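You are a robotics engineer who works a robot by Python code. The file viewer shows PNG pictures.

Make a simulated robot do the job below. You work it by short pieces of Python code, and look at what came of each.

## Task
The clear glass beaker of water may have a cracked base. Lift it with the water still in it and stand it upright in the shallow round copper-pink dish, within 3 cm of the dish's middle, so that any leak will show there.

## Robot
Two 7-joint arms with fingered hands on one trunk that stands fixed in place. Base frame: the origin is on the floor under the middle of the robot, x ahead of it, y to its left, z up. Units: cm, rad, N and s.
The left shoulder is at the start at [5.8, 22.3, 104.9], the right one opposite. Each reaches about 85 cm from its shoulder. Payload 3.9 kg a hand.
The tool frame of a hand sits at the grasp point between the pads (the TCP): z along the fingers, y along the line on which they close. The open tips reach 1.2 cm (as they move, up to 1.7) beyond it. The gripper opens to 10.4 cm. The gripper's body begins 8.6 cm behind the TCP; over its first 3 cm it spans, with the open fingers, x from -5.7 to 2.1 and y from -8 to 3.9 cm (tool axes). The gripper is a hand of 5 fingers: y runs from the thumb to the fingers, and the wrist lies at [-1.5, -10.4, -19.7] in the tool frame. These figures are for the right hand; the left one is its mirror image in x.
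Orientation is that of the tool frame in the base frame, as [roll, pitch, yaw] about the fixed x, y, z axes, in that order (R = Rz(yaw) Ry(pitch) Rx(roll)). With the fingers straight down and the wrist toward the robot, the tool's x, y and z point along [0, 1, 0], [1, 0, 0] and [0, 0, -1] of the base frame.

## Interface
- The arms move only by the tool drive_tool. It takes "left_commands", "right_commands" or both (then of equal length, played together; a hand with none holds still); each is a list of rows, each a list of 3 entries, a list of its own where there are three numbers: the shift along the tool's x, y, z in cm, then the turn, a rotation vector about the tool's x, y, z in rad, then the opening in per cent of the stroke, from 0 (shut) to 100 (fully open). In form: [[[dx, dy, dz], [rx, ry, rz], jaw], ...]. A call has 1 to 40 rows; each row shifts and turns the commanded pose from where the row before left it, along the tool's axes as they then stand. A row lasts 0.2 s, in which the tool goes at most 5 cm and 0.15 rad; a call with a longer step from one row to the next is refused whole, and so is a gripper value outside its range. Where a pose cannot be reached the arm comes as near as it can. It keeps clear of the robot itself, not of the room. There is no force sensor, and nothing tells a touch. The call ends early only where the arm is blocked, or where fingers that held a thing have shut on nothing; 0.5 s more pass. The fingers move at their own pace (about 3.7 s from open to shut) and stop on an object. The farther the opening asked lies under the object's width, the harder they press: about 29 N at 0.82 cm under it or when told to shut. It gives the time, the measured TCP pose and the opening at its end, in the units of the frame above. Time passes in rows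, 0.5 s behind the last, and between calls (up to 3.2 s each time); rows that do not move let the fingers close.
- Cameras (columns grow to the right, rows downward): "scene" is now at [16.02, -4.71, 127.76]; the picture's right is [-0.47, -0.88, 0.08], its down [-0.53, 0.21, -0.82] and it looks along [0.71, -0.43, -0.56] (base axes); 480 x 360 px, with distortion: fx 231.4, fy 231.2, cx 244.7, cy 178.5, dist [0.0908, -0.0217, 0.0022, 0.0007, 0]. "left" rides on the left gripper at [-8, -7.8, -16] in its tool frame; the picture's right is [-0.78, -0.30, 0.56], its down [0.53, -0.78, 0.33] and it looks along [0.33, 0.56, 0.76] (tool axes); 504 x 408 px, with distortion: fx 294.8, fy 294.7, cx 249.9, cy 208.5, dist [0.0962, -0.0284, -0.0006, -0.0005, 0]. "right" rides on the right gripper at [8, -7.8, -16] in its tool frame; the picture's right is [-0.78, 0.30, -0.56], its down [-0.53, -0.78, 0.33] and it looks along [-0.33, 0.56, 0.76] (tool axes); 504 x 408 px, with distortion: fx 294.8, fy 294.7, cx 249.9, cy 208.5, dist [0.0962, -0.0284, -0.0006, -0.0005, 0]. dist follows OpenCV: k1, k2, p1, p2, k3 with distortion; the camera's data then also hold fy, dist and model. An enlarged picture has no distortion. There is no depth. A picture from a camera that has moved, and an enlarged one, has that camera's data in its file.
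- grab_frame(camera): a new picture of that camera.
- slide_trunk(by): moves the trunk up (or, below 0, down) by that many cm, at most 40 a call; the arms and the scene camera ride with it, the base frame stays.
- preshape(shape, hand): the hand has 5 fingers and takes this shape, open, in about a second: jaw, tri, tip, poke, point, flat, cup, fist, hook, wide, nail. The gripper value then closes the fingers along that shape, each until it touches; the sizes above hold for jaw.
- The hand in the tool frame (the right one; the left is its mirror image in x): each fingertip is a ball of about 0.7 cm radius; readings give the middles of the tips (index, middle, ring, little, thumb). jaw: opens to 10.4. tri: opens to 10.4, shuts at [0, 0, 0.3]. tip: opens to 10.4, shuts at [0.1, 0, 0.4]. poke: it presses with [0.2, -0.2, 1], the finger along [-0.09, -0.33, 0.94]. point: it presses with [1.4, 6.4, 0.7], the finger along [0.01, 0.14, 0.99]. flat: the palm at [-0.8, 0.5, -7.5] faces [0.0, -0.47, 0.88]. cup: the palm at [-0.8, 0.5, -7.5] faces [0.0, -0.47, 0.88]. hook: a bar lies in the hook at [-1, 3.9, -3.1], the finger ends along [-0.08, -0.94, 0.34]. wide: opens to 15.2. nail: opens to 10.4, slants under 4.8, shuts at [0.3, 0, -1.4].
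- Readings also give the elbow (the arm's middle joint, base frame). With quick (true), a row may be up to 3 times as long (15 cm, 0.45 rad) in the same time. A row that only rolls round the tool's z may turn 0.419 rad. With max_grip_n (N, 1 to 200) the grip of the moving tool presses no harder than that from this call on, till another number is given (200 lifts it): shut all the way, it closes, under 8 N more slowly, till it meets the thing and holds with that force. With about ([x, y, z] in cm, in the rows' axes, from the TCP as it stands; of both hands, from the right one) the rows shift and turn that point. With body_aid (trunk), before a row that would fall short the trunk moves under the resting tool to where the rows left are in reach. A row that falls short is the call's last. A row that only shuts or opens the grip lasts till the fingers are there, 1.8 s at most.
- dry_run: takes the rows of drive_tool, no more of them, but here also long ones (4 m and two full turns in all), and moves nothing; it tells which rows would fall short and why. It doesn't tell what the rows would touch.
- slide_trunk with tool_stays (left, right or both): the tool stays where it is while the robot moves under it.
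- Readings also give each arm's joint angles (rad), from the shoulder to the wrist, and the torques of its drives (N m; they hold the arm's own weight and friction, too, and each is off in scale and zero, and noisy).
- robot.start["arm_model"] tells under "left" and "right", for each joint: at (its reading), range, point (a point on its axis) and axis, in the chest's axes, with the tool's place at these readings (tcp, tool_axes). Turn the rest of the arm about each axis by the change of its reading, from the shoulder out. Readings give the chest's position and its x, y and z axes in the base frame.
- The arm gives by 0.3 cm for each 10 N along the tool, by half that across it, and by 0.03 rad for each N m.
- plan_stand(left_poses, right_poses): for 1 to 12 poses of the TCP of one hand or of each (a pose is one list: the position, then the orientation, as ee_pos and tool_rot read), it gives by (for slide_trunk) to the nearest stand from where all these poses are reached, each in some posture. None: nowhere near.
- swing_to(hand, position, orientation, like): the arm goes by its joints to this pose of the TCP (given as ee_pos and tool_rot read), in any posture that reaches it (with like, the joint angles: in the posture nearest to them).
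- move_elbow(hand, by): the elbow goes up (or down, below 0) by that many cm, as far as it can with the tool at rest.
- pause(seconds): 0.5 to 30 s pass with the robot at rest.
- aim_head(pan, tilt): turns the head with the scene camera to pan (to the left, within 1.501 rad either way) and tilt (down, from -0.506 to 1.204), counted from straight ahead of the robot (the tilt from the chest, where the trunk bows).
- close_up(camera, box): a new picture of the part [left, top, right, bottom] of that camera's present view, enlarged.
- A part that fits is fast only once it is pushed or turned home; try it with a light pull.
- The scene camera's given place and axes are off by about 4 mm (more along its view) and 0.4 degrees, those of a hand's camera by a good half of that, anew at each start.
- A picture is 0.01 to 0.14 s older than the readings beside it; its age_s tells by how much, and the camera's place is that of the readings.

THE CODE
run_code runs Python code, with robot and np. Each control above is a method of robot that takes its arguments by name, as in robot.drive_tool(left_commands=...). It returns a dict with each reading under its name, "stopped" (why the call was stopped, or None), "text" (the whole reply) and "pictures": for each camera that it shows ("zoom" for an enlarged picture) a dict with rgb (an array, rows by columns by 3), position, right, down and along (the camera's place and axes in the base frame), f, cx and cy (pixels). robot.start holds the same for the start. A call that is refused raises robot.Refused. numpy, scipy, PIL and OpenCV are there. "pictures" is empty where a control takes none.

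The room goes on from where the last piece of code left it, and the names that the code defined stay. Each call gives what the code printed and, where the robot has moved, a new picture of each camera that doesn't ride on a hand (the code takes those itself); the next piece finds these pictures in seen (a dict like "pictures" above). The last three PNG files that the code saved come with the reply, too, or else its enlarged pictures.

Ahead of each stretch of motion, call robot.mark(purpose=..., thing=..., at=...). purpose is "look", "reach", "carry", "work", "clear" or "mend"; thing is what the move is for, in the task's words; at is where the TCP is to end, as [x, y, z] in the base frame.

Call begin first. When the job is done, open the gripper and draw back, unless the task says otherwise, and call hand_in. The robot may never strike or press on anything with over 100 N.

Request:
begin()

```text
The code runs in /workdir/runs/start0.
clock: 0.0
left_ee_pos: [43.46, -4.45, 113.39]
left_tool_rot: [3.141, -0.001, 1.572]
left_opening: 10.34
left_shape: jaw
left_fingertips: [[-0.57, 5.78, 0.34], [0.99, 5.92, 0.38], [2.82, 6.05, 0.07], [4.25, 5.64, -1.88], [-0.01, -5.92, 0.1]]
left_joint angles: [2.168, 0.108, -1.105, 1.614, 1.351, -2.011, 1.405]
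left_joint torques: [12.49, 2.69, 5.31, -2.66, -0.7, 0.15, -0.03]
left_elbow: [35.19, 24.3, 119.35]
right_ee_pos: [29.34, -40.98, 110.86]
right_tool_rot: [-3.141, 0.001, 1.57]
right_opening: 10.36
right_shape: jaw
right_fingertips: [[0.67, 5.8, 0.32], [-1.04, 5.83, 0.44], [-2.78, 5.85, -0.02], [-4.32, 5.71, -1.94], [0.0, -5.91, 0.16]]
right_joint angles: [1.087, 2.178, -0.239, 2.089, 2.124, -1.36, 0.298]
right_joint torques: [-0.48, 7.13, 4.91, -4.32, -0.26, 0.74, 0.04]
right_elbow: [-7.4, -49.45, 117.47]
trunk travel left (down, up): [-17.4, 21.8]
chest position: [1.99, -0.19, 105.57]
chest axes: [[0.9857, 0.0001, -0.1686], [0.0002, 1.0, 0.002], [0.1686, -0.002, 0.9857]]
head pan, tilt: [-0.499, 0.45]
at 0 s; pictures: scene
```

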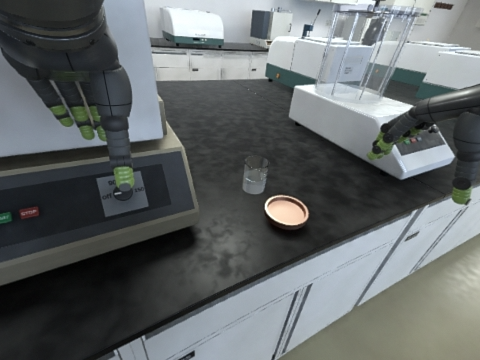

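```python
from PIL import Image
import json
s=robot.start
print({k:v for k,v in s.items() if k not in('pictures','text')})
for k,p in s['pictures'].items():
    print(k,{a:b for a,b in p.items() if a!='rgb'})
z=robot.close_up(camera='scene',box=[220,140,330,240])
print(z['text'])
zp=z['pictures']['zoom']; print({a:b for a,b in zp.items() if a!='rgb'}, zp['rgb'].shape)
Image.fromarray(zp['rgb']).save('z0.png')
r=robot.grab_frame(camera='right'); rp=r['pictures']['right']; Image.fromarray(rp['rgb']).save('r0.png')
print({a:b for a,b in rp.items() if a!='rgb'})
l=robot.grab_frame(camera='left'); lp=l['pictures']['left']; Image.fromarray(lp['rgb']).save('l0.png')
print({a:b for a,b in lp.items() if a!='rgb'})
```

```text
{'stopped': None, 'clock': 0.0, 'left_ee_pos': [43.46, -4.45, 113.39], 'left_tool_rot': [3.141, -0.001, 1.572], 'left_opening': 10.34, 'left_shape': 'jaw', 'left_fingertips': [[-0.57, 5.78, 0.34], [0.99, 5.92, 0.38], [2.82, 6.05, 0.07], [4.25, 5.64, -1.88], [-0.01, -5.92, 0.1]], 'left_joint angles': [2.168, 0.108, -1.105, 1.614, 1.351, -2.011, 1.405], 'left_joint torques': [12.49, 2.69, 5.31, -2.66, -0.7, 0.15, -0.03], 'left_elbow': [35.19, 24.3, 119.35], 'right_ee_pos': [29.34, -40.98, 110.86], 'right_tool_rot': [-3.141, 0.001, 1.57], 'right_opening': 10.36, 'right_shape': 'jaw', 'right_fingertips': [[0.67, 5.8, 0.32], [-1.04, 5.83, 0.44], [-2.78, 5.85, -0.02], [-4.32, 5.71, -1.94], [0.0, -5.91, 0.16]], 'right_joint angles': [1.087, 2.178, -0.239, 2.089, 2.124, -1.36, 0.298], 'right_joint torques': [-0.48, 7.13, 4.91, -4.32, -0.26, 0.74, 0.04], 'right_elbow': [-7.4, -49.45, 117.47], 'trunk travel left (down, up)': [-17.4, 21.8], 'chest position': [1.99, -0.19, 105.57], 'chest axes': [[0.9857, 0.0001, -0.1686], [0.0002, 1.0, 0.002], [0.1686, -0.002, 0.9857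]], 'head pan, tilt': [-0.499, 0.45], 'arm_model': {'left': {'at': [2.167, 0.10873, -1.10532, 1.61478, 1.35141, -2.01027, 1.40569], 'range': [[-1.15192, 2.96706], [-0.40143, 2.56563], [-2.56563, 2.56563], [0.03491, 2.51327], [-2.86234, 2.86234], [-2.00713, 2.00713], [-3.00197, 3.00197]], 'point': [[3.96, 15.56, 0.03], [3.96, 22.51, 0.01], [12.05, 23.59, 5.5], [30.56, 24.32, 19.16], [30.17, 15.83, 24.21], [25.89, -2.5, 32.48], [29.89, -2.51, 28.71]], 'axis': [[-0.0003, -1.0, 0.002], [-0.5618, 0.0018, 0.8272], [-0.8224, -0.1093, -0.5583], [0.5422, -0.4478, -0.711], [0.2083, 0.8914, -0.4025], [-0.6765, -0.1659, -0.7175], [-0.7279, 0.0025, 0.6857]], 'slides': [False, False, False, False, False, False, False], 'tcp': [39.51, -4.06, 14.81], 'tool_axes': [[0.0007, 1.0, -0.0029], [0.9857, -0.0002, 0.1687], [0.1687, -0.003, -0.9857]]}, 'right': {'at': [1.08664, 2.17904, -0.23981, 2.08951, 2.12354, -1.35996, 0.29915], 'range': [[-1.15192, 2.96706], [-0.40143, 2.56563], [-2.56563, 2.56563], [0.03491, 2.51327], [-2.86234, 2.86234], [-2.00713, 2.00713], [-3.00197, 3.00197]], 'point': [[3.95, -15.14, 0.09], [3.95, -22.1, 0.1], [-1.03, -30.15, 2.73], [-11.38, -49.23, 10.4], [-3.97, -47.98, 16.81], [12.34, -42.02, 27.83], [16.35, -42.03, 24.05]], 'axis': [[-0.0003, -1.0, 0.002], [-0.4652, -0.0016, -0.8852], [-0.5061, -0.82, 0.2674], [-0.595, 0.5564, 0.58], [0.7931, 0.2898, 0.5357], [0.2019, -0.9549, 0.2177], [0.7279, -0.0025, -0.6857]], 'slides': [False, False, False, False, False, False, False], 'tcp': [25.97, -40.58, 10.14], 'tool_axes': [[0.0003, 1.0, -0.0033], [0.9857, 0.0003, 0.1687], [0.1687, -0.0033, -0.9857]]}}}
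scene {'position': array([ 16.02,  -4.71, 127.76]), 'right': array([-0.4718, -0.8782,  0.0789]), 'down': array([-0.5288,  0.2102, -0.8223]), 'along': array([ 0.7055, -0.4297, -0.5635]), 'f': 231.4, 'cx': 244.7, 'cy': 178.5, 'fy': 231.2, 'dist': array([ 0.0908, -0.0217,  0.0022,  0.0007,  0.    ]), 'model': 'radial', 'age_s': 0.02}
right {'position': array([ 21.29, -32.91, 126.91]), 'right': array([ 0.2974, -0.7759,  0.5564]), 'down': array([-0.7765, -0.5357, -0.332 ]), 'along': array([ 0.5556, -0.3332, -0.7617]), 'f': 294.8, 'cx': 249.9, 'cy': 208.5, 'fy': 294.7, 'dist': array([ 0.0962, -0.0284, -0.0006, -0.0005,  0.    ]), 'model': 'radial', 'age_s': 0.029}
left {'position': array([ 35.55, -12.56, 129.36]), 'right': array([-0.2959, -0.7757, -0.5574]), 'down': array([-0.7773,  0.5347, -0.3315]), 'along': array([ 0.5552,  0.3351, -0.7612]), 'f': 294.8, 'cx': 249.9, 'cy': 208.5, 'fy': 294.7, 'dist': array([ 0.0962, -0.0284, -0.0006, -0.0005,  0.    ]), 'model': 'radial', 'age_s': 0.041}
3.61 times; it has an f, cx and cy of its own
{'position': array([ 16.02,  -4.71, 127.76]), 'right': array([-0.4718, -0.8782,  0.0789]), 'down': array([-0.5288,  0.2102, -0.8223]), 'along': array([ 0.7055, -0.4297, -0.5635]), 'f': 834.3, 'cx': 132.5, 'cy': 138.5, 'age_s': 0.02} (358, 480, 3)
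{'position': array([ 21.29, -32.91, 126.91]), 'right': array([ 0.2974, -0.7759,  0.5564]), 'down': array([-0.7765, -0.5357, -0.332 ]), 'along': array([ 0.5556, -0.3332, -0.7617]), 'f': 294.8, 'cx': 249.9, 'cy': 208.5, 'fy': 294.7, 'dist': array([ 0.0962, -0.0284, -0.0006, -0.0005,  0.    ]), 'model': 'radial', 'age_s': 0.029}
{'position': array([ 35.55, -12.56, 129.36]), 'right': array([-0.2959, -0.7757, -0.5574]), 'down': array([-0.7773,  0.5347, -0.3315]), 'along': array([ 0.5552,  0.3351, -0.7612]), 'f': 294.8, 'cx': 249.9, 'cy': 208.5, 'fy': 294.7, 'dist': array([ 0.0962, -0.0284, -0.0006, -0.0005,  0.    ]), 'model': 'radial', 'age_s': 0.041}
at 0 s; pictures: z0.png, r0.png, l0.png
```

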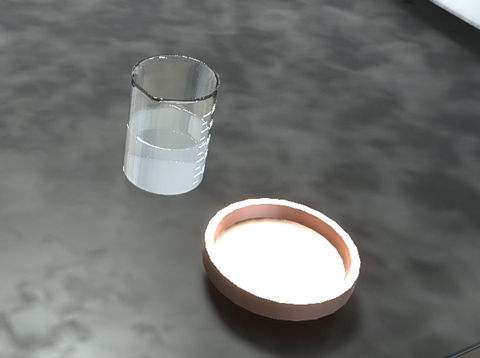

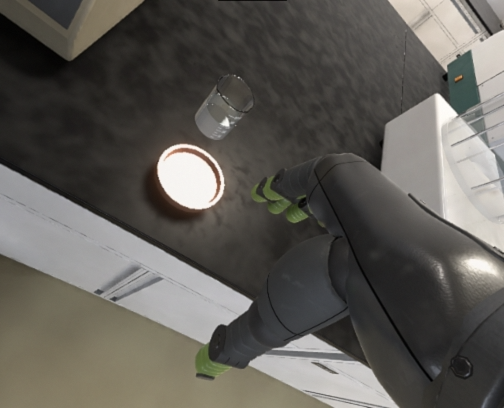

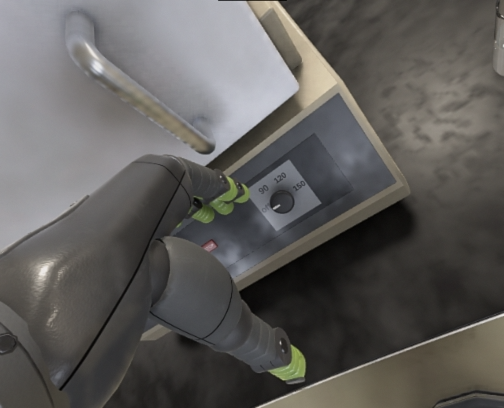

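```python
def cu(cam,box,name,up=2):
    p=robot.close_up(camera=cam,box=box)['pictures']['zoom']
    im=Image.fromarray(p['rgb']); im=im.resize((im.width*up,im.height*up),Image.LANCZOS); im.save(name)
    print(name,p['rgb'].shape,{a:b for a,b in p.items() if a!='rgb'})
    return p
sb=cu('scene',[225,145,290,200],'sb.png')
rb=cu('right',[182,68,268,146],'rb.png')
rd=cu('right',[145,138,237,218],'rd.png')
sd=robot.close_up(camera='scene',box=[250,185,325,240])['pictures']['zoom']
```

```text
sb.png (358, 480, 3) {'position': array([ 16.02,  -4.71, 127.76]), 'right': array([-0.4718, -0.8782,  0.0789]), 'down': array([-0.5288,  0.2102, -0.8223]), 'along': array([ 0.7055, -0.4297, -0.5635]), 'f': 1508.2, 'cx': 157.0, 'cy': 218.4, 'age_s': 0.02}
rb.png (408, 504, 3) {'position': array([ 21.29, -32.91, 126.91]), 'right': array([ 0.2974, -0.7759,  0.5564]), 'down': array([-0.7765, -0.5357, -0.332 ]), 'along': array([ 0.5556, -0.3332, -0.7617]), 'f': 1588.1, 'cx': 384.5, 'cy': 741.9, 'age_s': 0.029}
rd.png (408, 504, 3) {'position': array([ 21.29, -32.91, 126.91]), 'right': array([ 0.2974, -0.7759,  0.5564]), 'down': array([-0.7765, -0.5357, -0.332 ]), 'along': array([ 0.5556, -0.3332, -0.7617]), 'f': 1513.0, 'cx': 550.9, 'cy': 359.6, 'age_s': 0.029}
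at 0 s; pictures: sb.png, rb.png, rd.png
```

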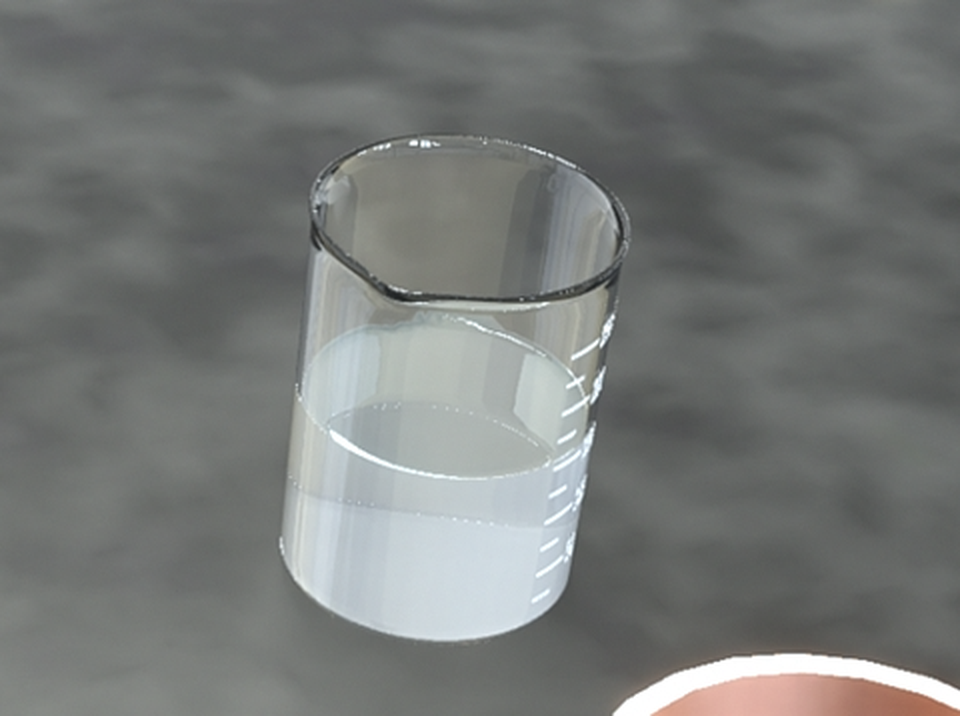

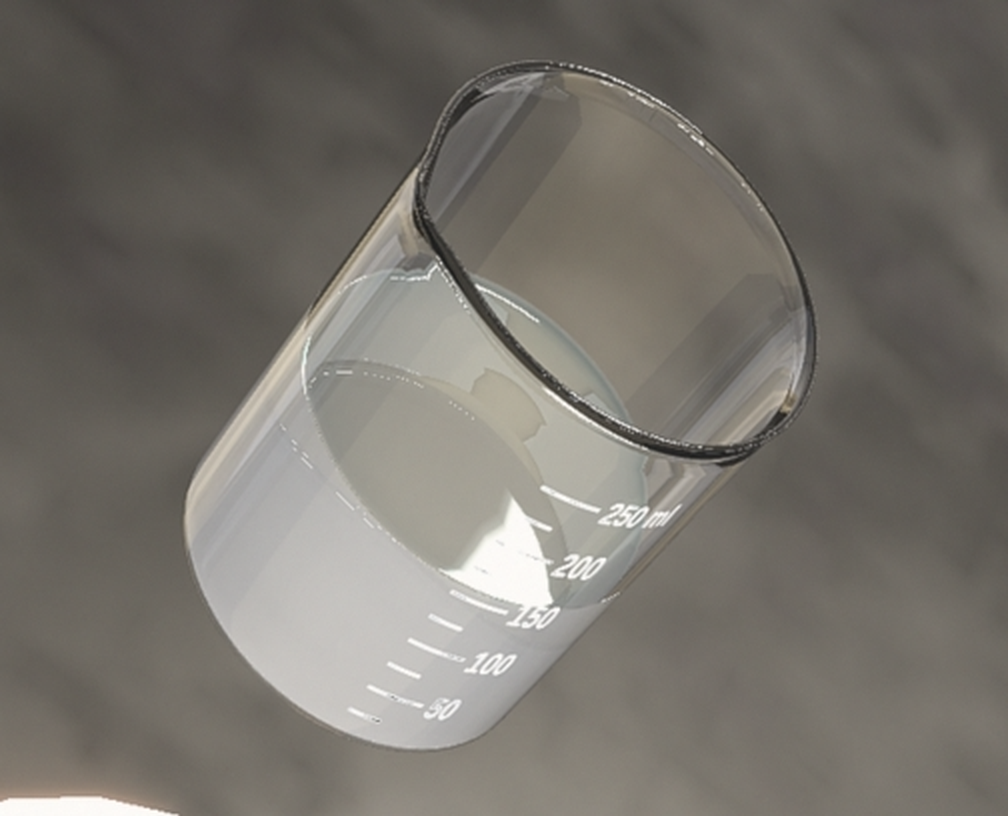

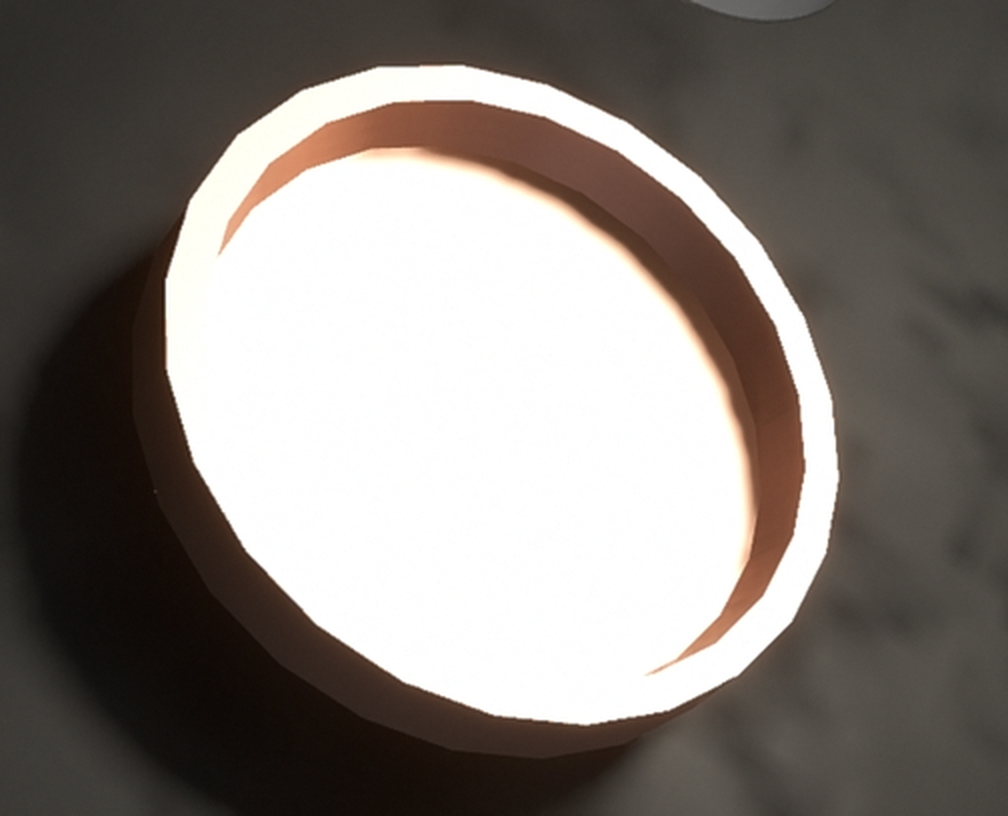

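```python
im=Image.fromarray(sd['rgb']); im.resize((im.width*2,im.height*2),Image.LANCZOS).save('sd.png')
print({a:b for a,b in sd.items() if a!='rgb'})
im=Image.fromarray(s['pictures']['scene']['rgb']); im.resize((im.width*3,im.height*3),Image.LANCZOS).save('s_full.png')
```

```text
{'position': array([ 16.02,  -4.71, 127.76]), 'right': array([-0.4718, -0.8782,  0.0789]), 'down': array([-0.5288,  0.2102, -0.8223]), 'along': array([ 0.7055, -0.4297, -0.5635]), 'f': 1497.0, 'cx': -33.8, 'cy': -39.0, 'age_s': 0.02}
at 0 s; pictures: sd.png, s_full.png
```

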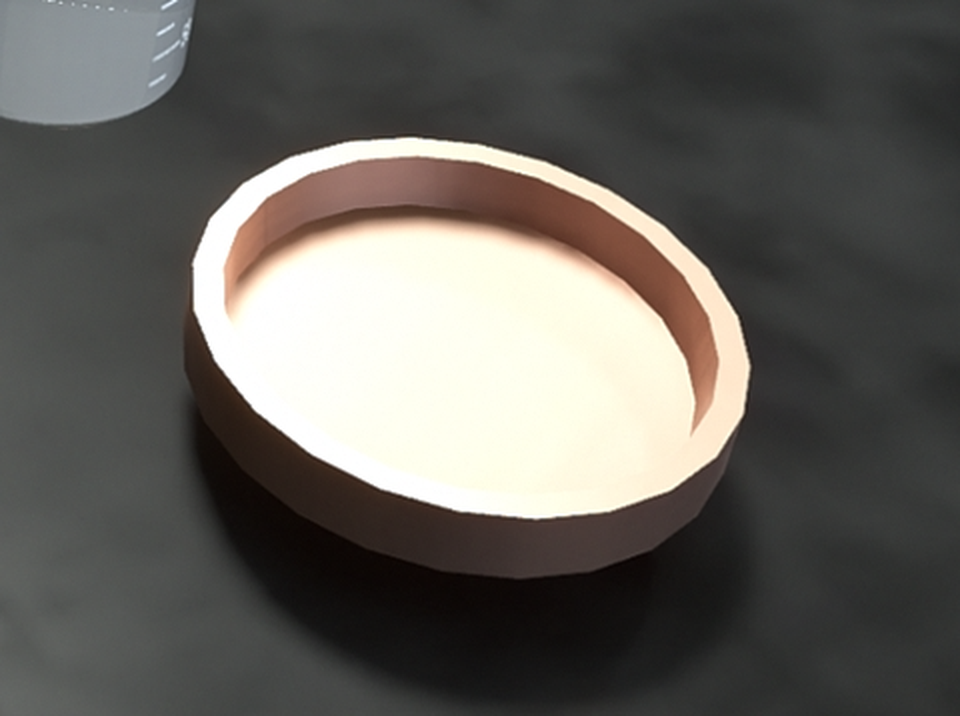

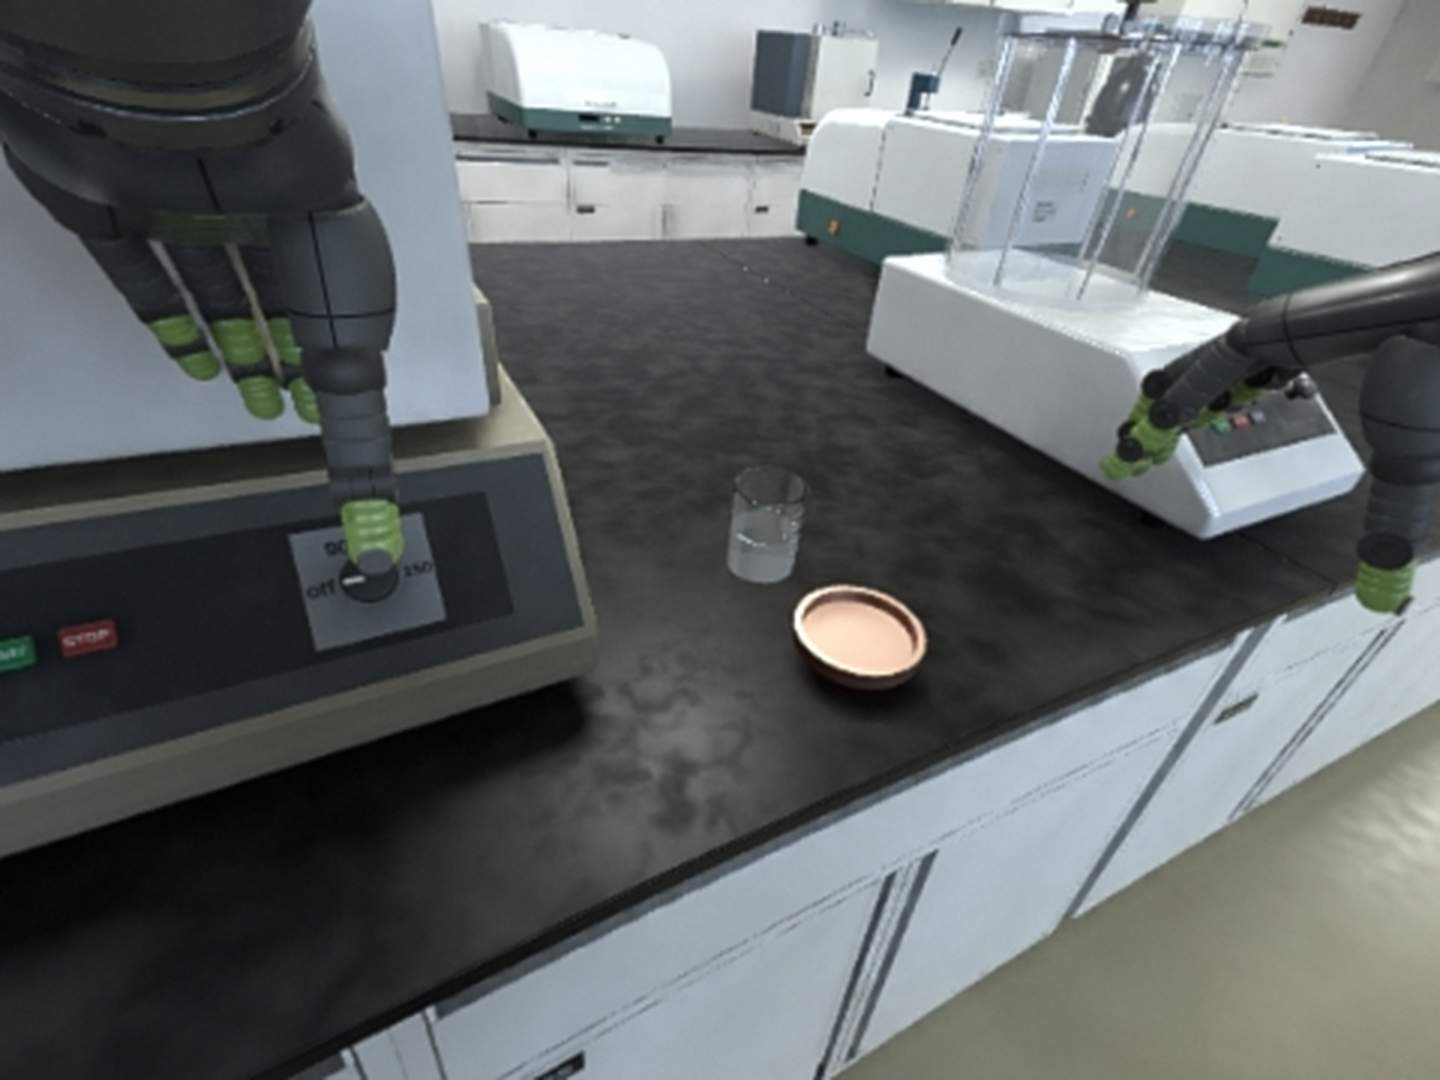

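```python
from scipy.optimize import least_squares
def ray(p,uv,up=2):
    uv=(np.array(uv,float)+0.5)/up-0.5
    d=p['along']+ (uv[...,0:1]-p['cx'])/p['f']*p['right']+(uv[...,1:2]-p['cy'])/p.get('fy',p['f'])*p['down']
    return d
def onz(p,uv,z,up=2):
    d=ray(p,uv,up); t=(z-p['position'][2])/d[...,2:3]
    return p['position']+t*d
def fit(obs,x0):
    def f(x):
        return np.concatenate([np.linalg.norm(onz(p,uv,x[2])[:,:2]-x[:2],axis=1)-x[3] for p,uv in obs])
    r=least_squares(f,x0); return r.x.round(2), r.fun.round(2)
rim_s=[(309,205),(330,165),(380,141),(440,134),(500,140),(560,159),(605,188),(630,232),(618,270),(580,293),(520,303)]
rim_r=[(470,82),(545,60),(620,80),(700,130),(770,210),(810,300),(815,370),(790,425),(735,460),(650,450),(570,403)]
print('rim',fit([(sb,rim_s),(rb,rim_r)],[60,-35,95,3.5]))
bs=[(281,555),(300,590),(345,620),(400,638),(450,641),(500,636),(545,615),(566,585)]
br=[(185,530),(200,590),(240,655),(300,712),(360,742),(420,751),(470,740)]
print('base',fit([(sb,bs),(rb,br)],[60,-35,85,3.5]))
ds=[(192,265),(207,222),(243,183),(290,157),(347,143),(413,137),(480,144),(548,161),(610,189),(667,226),(710,268),(740,317),(751,367),(744,416),(716,458),(672,492),(610,512),(540,519),(463,511),(388,491),(316,458),(256,414),(214,365),(194,314)]
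dr=[(166,280),(188,203),(237,135),(302,91),(378,68),(463,66),(548,85),(627,120),(700,175),(760,242),(806,319),(833,402),(839,482),(826,559),(792,625),(739,676),(669,712),(586,724),(497,715),(404,682),(318,625),(247,552),(194,461),(167,369)]
print('dish top',fit([(sd,ds),(rd,dr)],[50,-35,88,6]))
dbs=[(185,370),(205,420),(244,469),(300,515),(369,549),(443,571),(518,579),(590,570),(651,551),(697,517)]
dbr=[(133,403),(158,495),(209,585),(279,661),(362,717),(453,750),(543,758),(627,745)]
print('dish low',fit([(sd,dbs),(rd,dbr)],[50,-35,86,6]))
dis=[(224,268),(236,231),(265,198),(308,174),(360,159),(420,156),(478,163),(540,179),(595,204),(645,237),(685,275),(710,318),(719,362),(712,403)]
dir_=[(229,221),(268,165),(327,124),(395,102),(470,100),(544,117),(617,150),(682,198),(735,258),(776,327),(799,398),(805,465),(794,536),(764,595),(717,643)]
print('dish inner',fit([(sd,dis),(rd,dir_)],[50,-35,88,6]))
dfs=[(262,250),(302,224),(355,209),(411,204),(470,211),(530,228),(582,252),(629,287),(667,326),(690,368),(696,408)]
dfr=[(250,208),(305,170),(370,149),(440,146),(514,163),(583,194),(645,241),(697,298),(735,362),(755,430),(757,500)]
print('dish floor',fit([(sd,dfs),(rd,dfr)],[50,-35,88,6]))
```

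```text
rim (array([ 63.37, -37.46,  94.58,   3.56]), array([ 0.39,  0.56,  0.65,  0.6 ,  0.44,  0.18, -0.11, -0.39, -0.42,
       -0.4 , -0.39, -0.15, -0.41, -0.59, -0.63, -0.59, -0.41, -0.17,
        0.1 ,  0.46,  0.65,  0.63]))
base (array([-83.55, -35.  , 127.67, 104.15]), array([ 0.01,  0.  ,  0.  , -0.  , -0.  , -0.  , -0.  , -0.  , -0.02,
       -0.  ,  0.01,  0.02,  0.01, -0.  , -0.02]))
dish top (array([ 49.1 , -38.72,  87.93,   5.64]), array([ 0.34,  0.41,  0.45,  0.45,  0.39,  0.39,  0.31,  0.25,  0.11,
        0.01, -0.09, -0.2 , -0.3 , -0.33, -0.36, -0.32, -0.32, -0.28,
       -0.24, -0.15, -0.03,  0.1 ,  0.22,  0.27,  0.05, -0.05, -0.17,
       -0.29, -0.38, -0.45, -0.47, -0.44, -0.43, -0.39, -0.3 , -0.21,
       -0.12,  0.01,  0.12,  0.19,  0.27,  0.29,  0.33,  0.35,  0.33,
        0.3 ,  0.23,  0.15]))
dish low (array([ 49.1 , -38.64,  87.12,   6.13]), array([-0.1 , -0.01,  0.05,  0.11,  0.08,  0.04, -0.04, -0.22, -0.32,
       -0.52, -0.13,  0.02,  0.15,  0.24,  0.27,  0.23,  0.12,  0.02]))
dish inner (array([ 49.22, -38.76,  87.93,   4.9 ]), array([ 0.38,  0.44,  0.46,  0.44,  0.43,  0.34,  0.24,  0.18,  0.08,
        0.01, -0.02, -0.09, -0.15, -0.16,  0.12, -0.01, -0.17, -0.29,
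       -0.38, -0.46, -0.47, -0.45, -0.42, -0.32, -0.22, -0.1 ,  0.06,
        0.2 ,  0.33]))
dish floor (array([ 49.  , -38.59,  87.29,   4.4 ]), array([ 0.57,  0.49,  0.36,  0.28,  0.14,  0.04, -0.03, -0.12, -0.07,
       -0.01,  0.04,  0.17, -0.03, -0.19, -0.31, -0.41, -0.41, -0.38,
       -0.26, -0.1 ,  0.04,  0.18]))
at 0 s; pictures: none, as the robot has not moved
```

```python
def circ(P):
    A=np.c_[2*P[:,0],2*P[:,1],np.ones(len(P))]; b=(P[:,:2]**2).sum(1)
    c=np.linalg.lstsq(A,b,rcond=None)[0]; r=np.sqrt(c[2]+c[0]**2+c[1]**2)
    return np.array([c[0],c[1],r,np.std(np.linalg.norm(P[:,:2]-c[:2],axis=1))])
for nm,a,b,zs in [('rim',(sb,rim_s),(rb,rim_r),[90,92,93,94,95,96]),('base',(sb,bs),(rb,br),[82,83,84,85,86]),('dtop',(sd,ds),(rd,dr),[85,86,87,88,89]),('dlow',(sd,dbs),(rd,dbr),[84,85,86,87]),('dfl',(sd,dfs),(rd,dfr),[84,85,86,87])]:
    for z in zs:
        print(nm,z,circ(onz(*a,z)).round(2),circ(onz(*b,z)).round(2))
```

```text
rim 90 [ 7.050e+01 -4.181e+01  4.130e+00  6.000e-02] [ 6.856e+01 -3.809e+01  4.040e+00  5.000e-02]
rim 92 [ 6.762e+01 -3.985e+01  3.910e+00  6.000e-02] [ 6.600e+01 -3.781e+01  3.820e+00  5.000e-02]
rim 93 [ 6.618e+01 -3.887e+01  3.800e+00  6.000e-02] [ 6.472e+01 -3.767e+01  3.720e+00  5.000e-02]
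rim 94 [ 6.473e+01 -3.788e+01  3.690e+00  6.000e-02] [ 6.344e+01 -3.753e+01  3.610e+00  4.000e-02]
rim 95 [ 6.329e+01 -3.690e+01  3.580e+00  6.000e-02] [ 6.216e+01 -3.739e+01  3.500e+00  4.000e-02]
rim 96 [ 6.185e+01 -3.592e+01  3.470e+00  5.000e-02] [ 6.088e+01 -3.725e+01  3.390e+00  4.000e-02]
base 82 [ 6.772e+01 -3.983e+01  3.750e+00  3.000e-02] [ 6.614e+01 -3.786e+01  3.630e+00  2.000e-02]
base 83 [ 6.659e+01 -3.906e+01  3.670e+00  3.000e-02] [ 6.514e+01 -3.774e+01  3.550e+00  2.000e-02]
base 84 [ 6.546e+01 -3.829e+01  3.590e+00  3.000e-02] [ 6.414e+01 -3.763e+01  3.470e+00  1.000e-02]
base 85 [ 6.433e+01 -3.753e+01  3.500e+00  3.000e-02] [ 6.314e+01 -3.752e+01  3.380e+00  1.000e-02]
base 86 [ 6.320e+01 -3.676e+01  3.420e+00  2.000e-02] [ 6.215e+01 -3.741e+01  3.300e+00  1.000e-02]
dtop 85 [ 5.196e+01 -4.114e+01  6.100e+00  2.000e-02] [ 5.076e+01 -3.924e+01  6.010e+00  2.000e-02]
dtop 86 [ 5.112e+01 -4.029e+01  5.960e+00  2.000e-02] [ 5.005e+01 -3.909e+01  5.870e+00  2.000e-02]
dtop 87 [ 5.028e+01 -3.944e+01  5.820e+00  2.000e-02] [ 4.935e+01 -3.894e+01  5.720e+00  2.000e-02]
dtop 88 [ 4.944e+01 -3.859e+01  5.670e+00  2.000e-02] [ 4.865e+01 -3.879e+01  5.580e+00  1.000e-02]
dtop 89 [ 4.860e+01 -3.773e+01  5.530e+00  2.000e-02] [ 4.794e+01 -3.864e+01  5.440e+00  1.000e-02]
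dlow 84 [ 5.134e+01 -4.055e+01  5.960e+00  2.000e-02] [ 5.032e+01 -3.916e+01  5.930e+00  1.000e-02]
dlow 85 [ 5.053e+01 -3.973e+01  5.820e+00  2.000e-02] [ 4.965e+01 -3.902e+01  5.790e+00  1.000e-02]
dlow 86 [ 4.972e+01 -3.891e+01  5.690e+00  2.000e-02] [ 4.897e+01 -3.887e+01  5.650e+00  1.000e-02]
dlow 87 [ 4.892e+01 -3.810e+01  5.550e+00  2.000e-02] [ 4.829e+01 -3.872e+01  5.510e+00  1.000e-02]
dfl 84 [ 5.173e+01 -4.086e+01  5.160e+00  2.000e-02] [ 5.054e+01 -3.917e+01  5.100e+00  2.000e-02]
dfl 85 [ 5.091e+01 -4.004e+01  5.050e+00  2.000e-02] [ 4.986e+01 -3.903e+01  4.980e+00  2.000e-02]
dfl 86 [ 5.009e+01 -3.921e+01  4.930e+00  2.000e-02] [ 4.918e+01 -3.888e+01  4.860e+00  2.000e-02]
dfl 87 [ 4.928e+01 -3.839e+01  4.810e+00  2.000e-02] [ 4.849e+01 -3.873e+01  4.740e+00  2.000e-02]
at 0 s; pictures: none, as the robot has not moved
```

```python
from scipy.spatial.transform import Rotation as Rot
from PIL import ImageDraw
def Rm(rpy): return Rot.from_euler('xyz',rpy).as_matrix()
def proj(p,P):
    P=np.atleast_2d(P)-p['position']
    x=P@p['right']/(P@p['along']); y=P@p['down']/(P@p['along'])
    if 'dist' in p and p['dist'] is not None:
        k1,k2,p1,p2,k3=p['dist']; r2=x*x+y*y; k=1+k1*r2+k2*r2*r2+k3*r2**3
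        x,y=x*k+2*p1*x*y+p2*(r2+2*x*x), y*k+p1*(r2+2*y*y)+2*p2*x*y
    return np.c_[p['f']*x+p['cx'],p.get('fy',p['f'])*y+p['cy']]
def tips(st,h): return np.array(st[h+'_ee_pos'])+np.array(st[h+'_fingertips'])@Rm(st[h+'_tool_rot']).T
def show_tips(p,T,name,up=2):
    im=Image.fromarray(p['rgb']); im=im.resize((im.width*up,im.height*up),Image.LANCZOS); d=ImageDraw.Draw(im)
    for t,uv in zip(T,(proj(p,T)+.5)*up-.5):
        r=0.7*p['f']*up/((t-p['position'])@p['along'])
        d.ellipse([uv[0]-r,uv[1]-r,uv[0]+r,uv[1]+r],outline='red'); d.ellipse([uv[0]-2,uv[1]-2,uv[0]+2,uv[1]+2],fill='red')
    im.save(name)
p=robot.close_up(camera='scene',box=[350,80,480,215])['pictures']['zoom']; show_tips(p,tips(s,'right'),'a.png')
p=robot.close_up(camera='scene',box=[30,80,160,200])['pictures']['zoom']; show_tips(p,tips(s,'left'),'b.png')
p=robot.close_up(camera='right',box=[170,140,400,400])['pictures']['zoom']; show_tips(p,tips(s,'right'),'c.png')
```

```text
at 0 s; pictures: a.png, b.png, c.png
```

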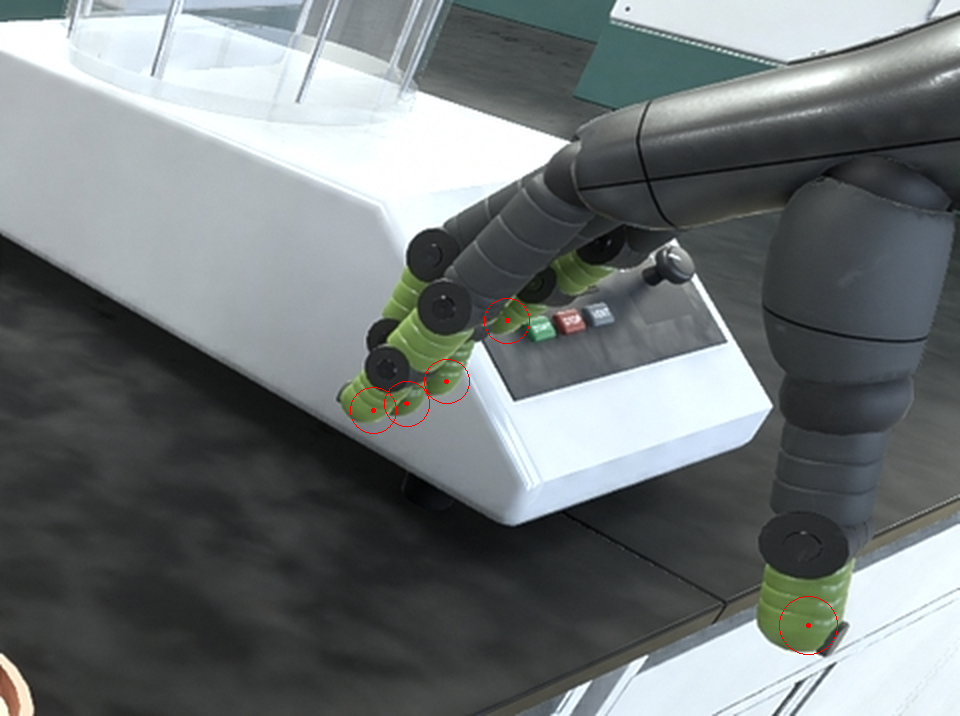

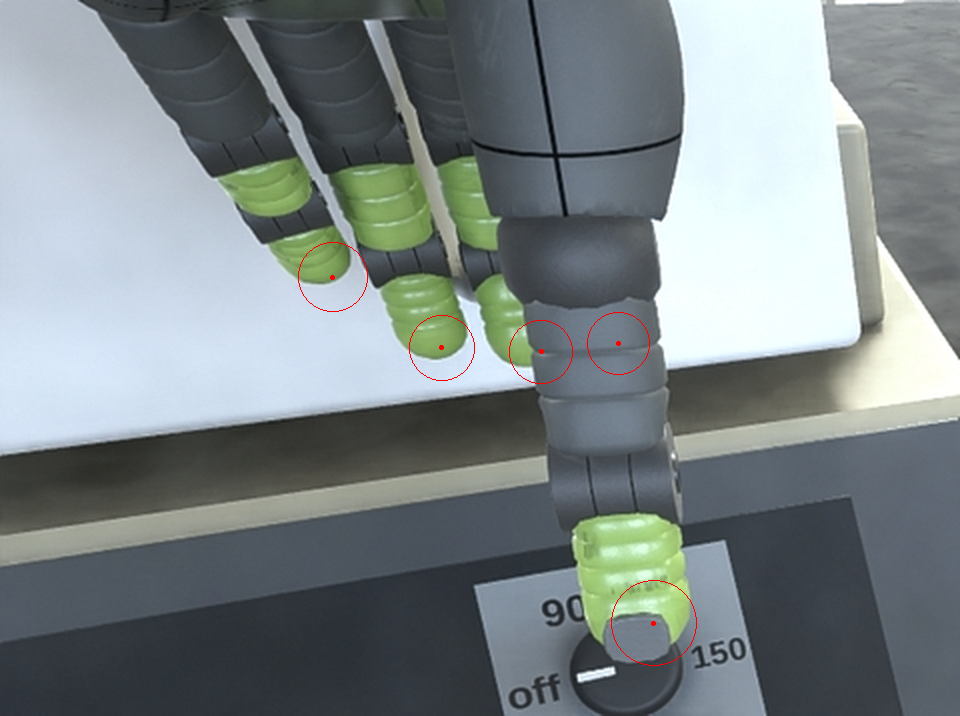

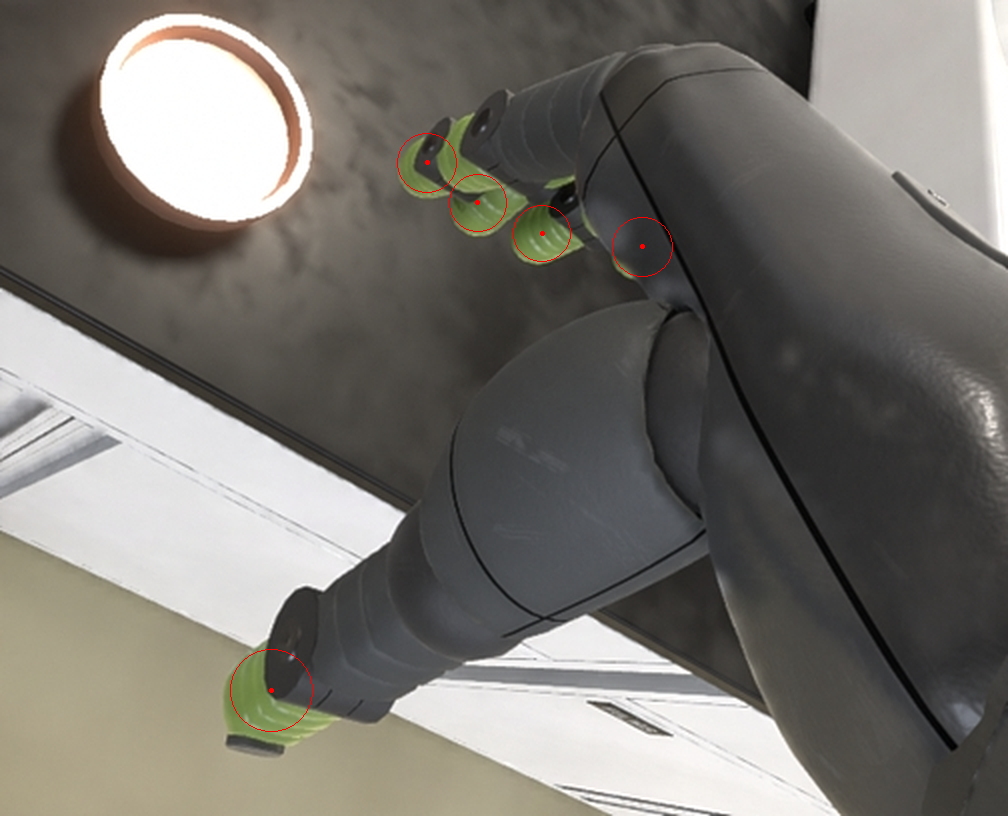

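```python
p=robot.close_up(camera='scene',box=[350,80,480,215])['pictures']['zoom']
R0=Rm(s['right_tool_rot']); P0=np.array(s['right_ee_pos'])
def ontool(p,uv,x):
    d=R0.T@ray(p,np.array(uv)+[11,10]); o=R0.T@(p['position']-P0); t=(x-o[0])/d[0]; return (o+t*d).round(2)
for n,uv,x in [('mcp',(575,175),1.0),('pip',(444,307),1.5),('dip',(387,369),1.4),('tip',(362,400),.65),('tdip',(803,545),1),('ttip',(798,615),0),('tpip',(845,400),0),('tbase',(875,210),0),('tin',(765,300),0),('palm',(700,220),1)]:
    print(n,ontool(p,uv,x))
def rows_from(P,R,way):
    rows=[]
    for Pn,Rn,j in way:
        rows.append([(R.T@(Pn-P)).round(4).tolist(),Rot.from_matrix(R.T@Rn).as_rotvec().round(5).tolist(),float(j)]); P,R=Pn,Rn
    return rows
for yaw in [0,-0.2,0.2]:
    Rg=Rm([np.pi,0,np.pi/2+yaw])
    way=[(np.array([60,-37.3,104]),Rg,100),(np.array([63.2,-37.3,92.5]),Rg,100),(np.array([63.2,-37.3,99]),Rg,100),(np.array([48.9,-38.7,99]),Rg,100),(np.array([48.9,-38.7,94]),Rg,100),(np.array([48.9,-38.7,106]),Rg,100)]
    print(robot.dry_run(right_commands=rows_from(P0,R0,way))['text'])
```

```text
mcp [ 1.    2.92 -7.79]
pip [ 1.5   4.29 -3.61]
dip [ 1.4   5.11 -1.25]
tip [0.65 5.83 0.32]
tdip [ 1.   -5.41 -1.89]
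ttip [ 0.   -5.92  0.14]
tpip [ 0.   -4.24 -4.91]
tbase [ 0.   -2.71 -8.87]
tin [ 0.   -1.81 -6.32]
palm [ 1.   -0.11 -7.76]
every row is in reach
right fingertips at the last pose, as now bent (base frame): [[54.6, -38.0, 105.9], [54.7, -39.7, 105.8], [54.7, -41.4, 106.2], [54.5, -42.9, 108.1], [42.9, -38.6, 106.0]]
every row is in reach
right fingertips at the last pose, as now bent (base frame): [[54.6, -39.2, 105.9], [54.4, -40.8, 105.8], [54.0, -42.5, 106.2], [53.5, -43.9, 108.1], [43.0, -37.4, 106.0]]
every row is in reach
right fingertips at the last pose, as now bent (base frame): [[54.4, -36.9, 105.9], [54.8, -38.5, 105.8], [55.1, -40.2, 106.2], [55.2, -41.7, 108.1], [43.0, -39.8, 106.0]]
at 0 s; pictures: scene, 012_zoom.png
```

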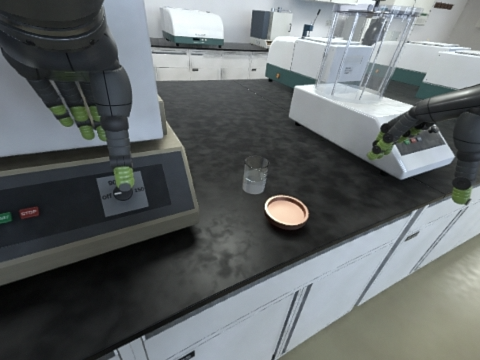

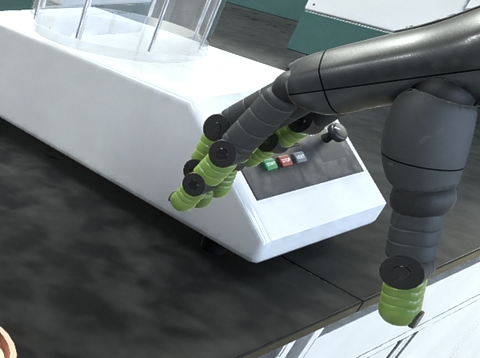

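```python
import cv2
zs=robot.close_up(camera='scene',box=[205,135,355,250])['pictures']['zoom']
zr=robot.close_up(camera='right',box=[110,50,310,230])['pictures']['zoom']
def ortho(p,z,x0=38,x1=80,y0=-58,y1=-20,res=0.1):
    X,Y=np.meshgrid(np.arange(x1,x0,-res),np.arange(y1,y0,-res),indexing='ij')
    uv=proj(p,np.c_[X.ravel(),Y.ravel(),np.full(X.size,z)]).astype(np.float32).reshape(*X.shape,2)
    return cv2.remap(p['rgb'],uv[...,0],uv[...,1],cv2.INTER_LINEAR)
def hp(a):
    g=np.log(a.astype(np.float32).mean(2)+5); return cv2.GaussianBlur(g,(0,0),2)-cv2.GaussianBlur(g,(0,0),12)
A=ortho(zs,85);B=ortho(zr,85)
a,b=hp(A),hp(B)
Image.fromarray(np.vstack([np.hstack([A,B]),np.repeat(np.clip(np.hstack([a,b])*900+128,0,255).astype(np.uint8)[...,None],3,2)])).save('o.png')
M=[]
for i in range(40,390,30):
    for j in range(40,350,30):
        t=b[i-22:i+22,j-22:j+22]; w=a[i-40:i+30,j-32:j+32]
        if np.abs(t).max()>0.25 or np.abs(w).max()>0.35 or t.std()<1e-3 or w.std()<1e-3: continue
        c=cv2.matchTemplate(w,t,cv2.TM_CCOEFF_NORMED); k=np.unravel_index(c.argmax(),c.shape)
        if c.max()>0.85 and 0<k[0]<c.shape[0]-1 and 0<k[1]<c.shape[1]-1:
            sub=lambda m,o,p:0.5*(m-p)/(m-2*o+p)
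            di=k[0]-18+sub(*c[k[0]-1:k[0]+2,k[1]]); dj=k[1]-10+sub(*c[k[0],k[1]-1:k[1]+2])
            M.append((80-i*.1,-20-j*.1,-di*.1,-dj*.1,c.max()))
M=np.array(M); np.set_printoptions(suppress=True,linewidth=150); print(M.round(2))
S0=s['pictures']['scene']
def undist_ray(p,uv):
    K=np.array([[p['f'],0,p['cx']],[0,p['fy'],p['cy']],[0,0,1]]); n=cv2.undistortPoints(np.array(uv,float).reshape(-1,1,2),K,p['dist']).reshape(-1,2)
    return p['along']+n[:,:1]*p['right']+n[:,1:]*p['down']
for n,uv,z in [('white corner',(402,179),87),('white back',(290,118),87),('oven corner',(198,222),87),('edge',(300,262),85),('edge2',(420,207),85)]:
    d=undist_ray(S0,[uv])[0]; print(n,(S0['position']+d*(z-S0['position'][2])/d[2]).round(1))
print('spout',onz(sb,(400,300),94.5),onz(rb,(417,215),94.5))
```

```text
[[ 76.   -54.     1.31  -0.09   0.92]
 [ 73.   -54.     1.2   -0.05   0.98]
 [ 70.   -30.     1.38   0.19   0.97]
 [ 70.   -54.     1.18  -0.03   0.96]
 [ 67.   -30.     1.32   0.17   0.99]
 [ 61.   -33.     1.17   0.03   0.98]]
white corner [ 47.5 -84.6  87. ]
white back [107.5 -84.5  87. ]
oven corner [ 55.  -16.6  87. ]
edge [ 36.8 -33.4  85. ]
edge2 [ 37.4 -78.7  85. ]
spout [ 61.4937348  -34.18111025  94.5       ] [ 60.36860923 -34.45869886  94.5       ]
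at 0 s; pictures: o.png
```

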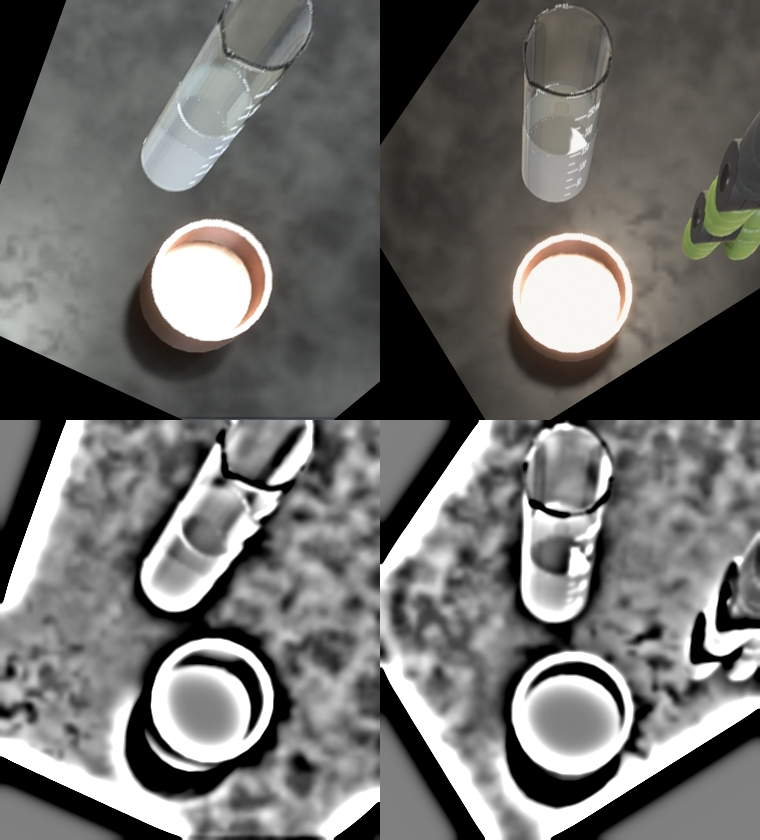

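```python
zs2=robot.close_up(camera='scene',box=[180,100,400,280])['pictures']['zoom']
zr2=robot.close_up(camera='right',box=[60,0,400,290])['pictures']['zoom']
def match(pa,pb,z=85,x0=38,x1=95,y0=-75,y1=-18,pre=(1.1,0),thr=0.9,step=20):
    A=ortho(pa,z,x0+pre[0],x1+pre[0]-1e-6,y0+pre[1],y1+pre[1]-1e-6);B=ortho(pb,z,x0,x1-1e-6,y0,y1-1e-6)
    def hp(a):
        g=np.log(a.astype(np.float32).mean(2)+5); return cv2.GaussianBlur(g,(0,0),2)-cv2.GaussianBlur(g,(0,0),7)
    a,b=hp(A),hp(B); M=[]
    for i in range(30,min(len(a),len(b))-30,step):
        for j in range(30,min(a.shape[1],b.shape[1])-30,step):
            t=b[i-18:i+18,j-18:j+18]; w=a[i-26:i+26,j-26:j+26]
            if np.abs(t).max()>0.14 or np.abs(w[6:-6,6:-6]).max()>0.16 or t.std()<1e-3 or w.std()<1e-3: continue
            c=cv2.matchTemplate(w,t,cv2.TM_CCOEFF_NORMED); k=np.unravel_index(c.argmax(),c.shape)
            if c.max()>thr and 0<k[0]<c.shape[0]-1 and 0<k[1]<c.shape[1]-1:
                sub=lambda m,o,p:0.5*(m-p)/(m-2*o+p)
                di=k[0]-8+sub(*c[k[0]-1:k[0]+2,k[1]]); dj=k[1]-8+sub(*c[k[0],k[1]-1:k[1]+2])
                M.append((x1-i*.1,y1-j*.1,pre[0]-di*.1,pre[1]-dj*.1,c.max()))
    M=np.array(M)
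    Pb=np.c_[M[:,:2],np.full(len(M),z)]; Pa=Pb+np.c_[M[:,2:4],np.zeros(len(M))]
    return M,(pa,(proj(pa,Pa)+.5)*2-.5),(pb,(proj(pb,Pb)+.5)*2-.5)
M1,ma1,mb1=match(zs,zr,thr=0.85); M2,ma2,mb2=match(zs2,zr2,step=35)
print(len(M1),len(M2)); print(M1[M1[:,0]<60].round(2))
def adj(p,e):
    Rc=np.c_[p['right'],p['down'],p['along']]; Rn=Rc@Rot.from_rotvec(e[3:]).as_matrix()
    q=dict(p); q['position']=p['position']+Rc@e[:3]; q['right'],q['down'],q['along']=Rn.T; return q
def res(x,extra=None):
    es,er=x[:6],x[6:12]; zt,bx,by,zrim,rrim,zb,rbase,dx,dy,ztop,ro,ri,zlow,zfl=x[12:26]
    r=[es/np.r_[.3,.3,.5,[.005]*3],er/np.r_[.1,.1,.25,[.003]*3]]
    def c(p,e,uv,cx,cy,z,rad,sg=0.06): r.append((np.linalg.norm(onz(adj(p,e),uv,z)[:,:2]-[cx,cy],axis=1)-rad)/sg)
    c(sb,es,rim_s,bx,by,zrim,rrim,.1);c(rb,er,rim_r,bx,by,zrim,rrim,.1);c(sb,es,bs,bx,by,zb,rbase,.1);c(rb,er,br,bx,by,zb,rbase,.1)
    for (u,v,z,rad) in [(ds,dr,ztop,ro),(dis,dir_,ztop,ri),(dbs,dbr,zlow,ro),(dfs,dfr,zfl,ri)]:
        c(sd,es,u,dx,dy,z,rad);c(rd,er,v,dx,dy,z,rad)
    for ma,mb in [(ma1,mb1),(ma2,mb2)]:
        r.append(((onz(adj(ma[0],es),ma[1],zt)-onz(adj(mb[0],er),mb[1],zt))[:,:2]/0.08).ravel())
    if extra: extra(x,r,c)
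    return np.concatenate(r)
x0=np.r_[np.zeros(12),85,63.2,-37.5,94.5,3.55,85,3.4,48.9,-38.8,87.7,5.6,4.9,86,86.5]
o=least_squares(res,x0,loss='soft_l1'); X=o.x
names='zt,bx,by,zrim,rrim,zb,rbase,dx,dy,ztop,ro,ri,zlow,zfl'.split(',')
sg=np.sqrt(np.diag(np.linalg.inv(o.jac.T@o.jac)))
print(X[:12].round(3),np.sqrt(np.mean(o.fun**2))); print({n:(round(v,2),round(e,2)) for n,v,e in zip(names,X[12:].tolist(),sg[12:].tolist())})
```

```text
85 45
[]
[ 1.657 -0.149  1.324 -0.003  0.004 -0.006 -0.037 -0.016 -0.087  0.001 -0.001  0.001] 0.6710052152843421
{'zt': (87.78, 1.64), 'bx': (60.33, 1.69), 'by': (-37.07, 0.27), 'zrim': (96.48, 1.28), 'rrim': (3.34, 0.15), 'zb': (87.92, 1.64), 'rbase': (3.19, 0.15), 'dx': (46.94, 1.11), 'dy': (-38.3, 0.29), 'ztop': (90.47, 1.53), 'ro': (5.24, 0.22), 'ri': (4.63, 0.2), 'zlow': (89.01, 1.59), 'zfl': (89.15, 1.59)}
at 0 s; pictures: 019_zoom.png, 020_zoom.png
```

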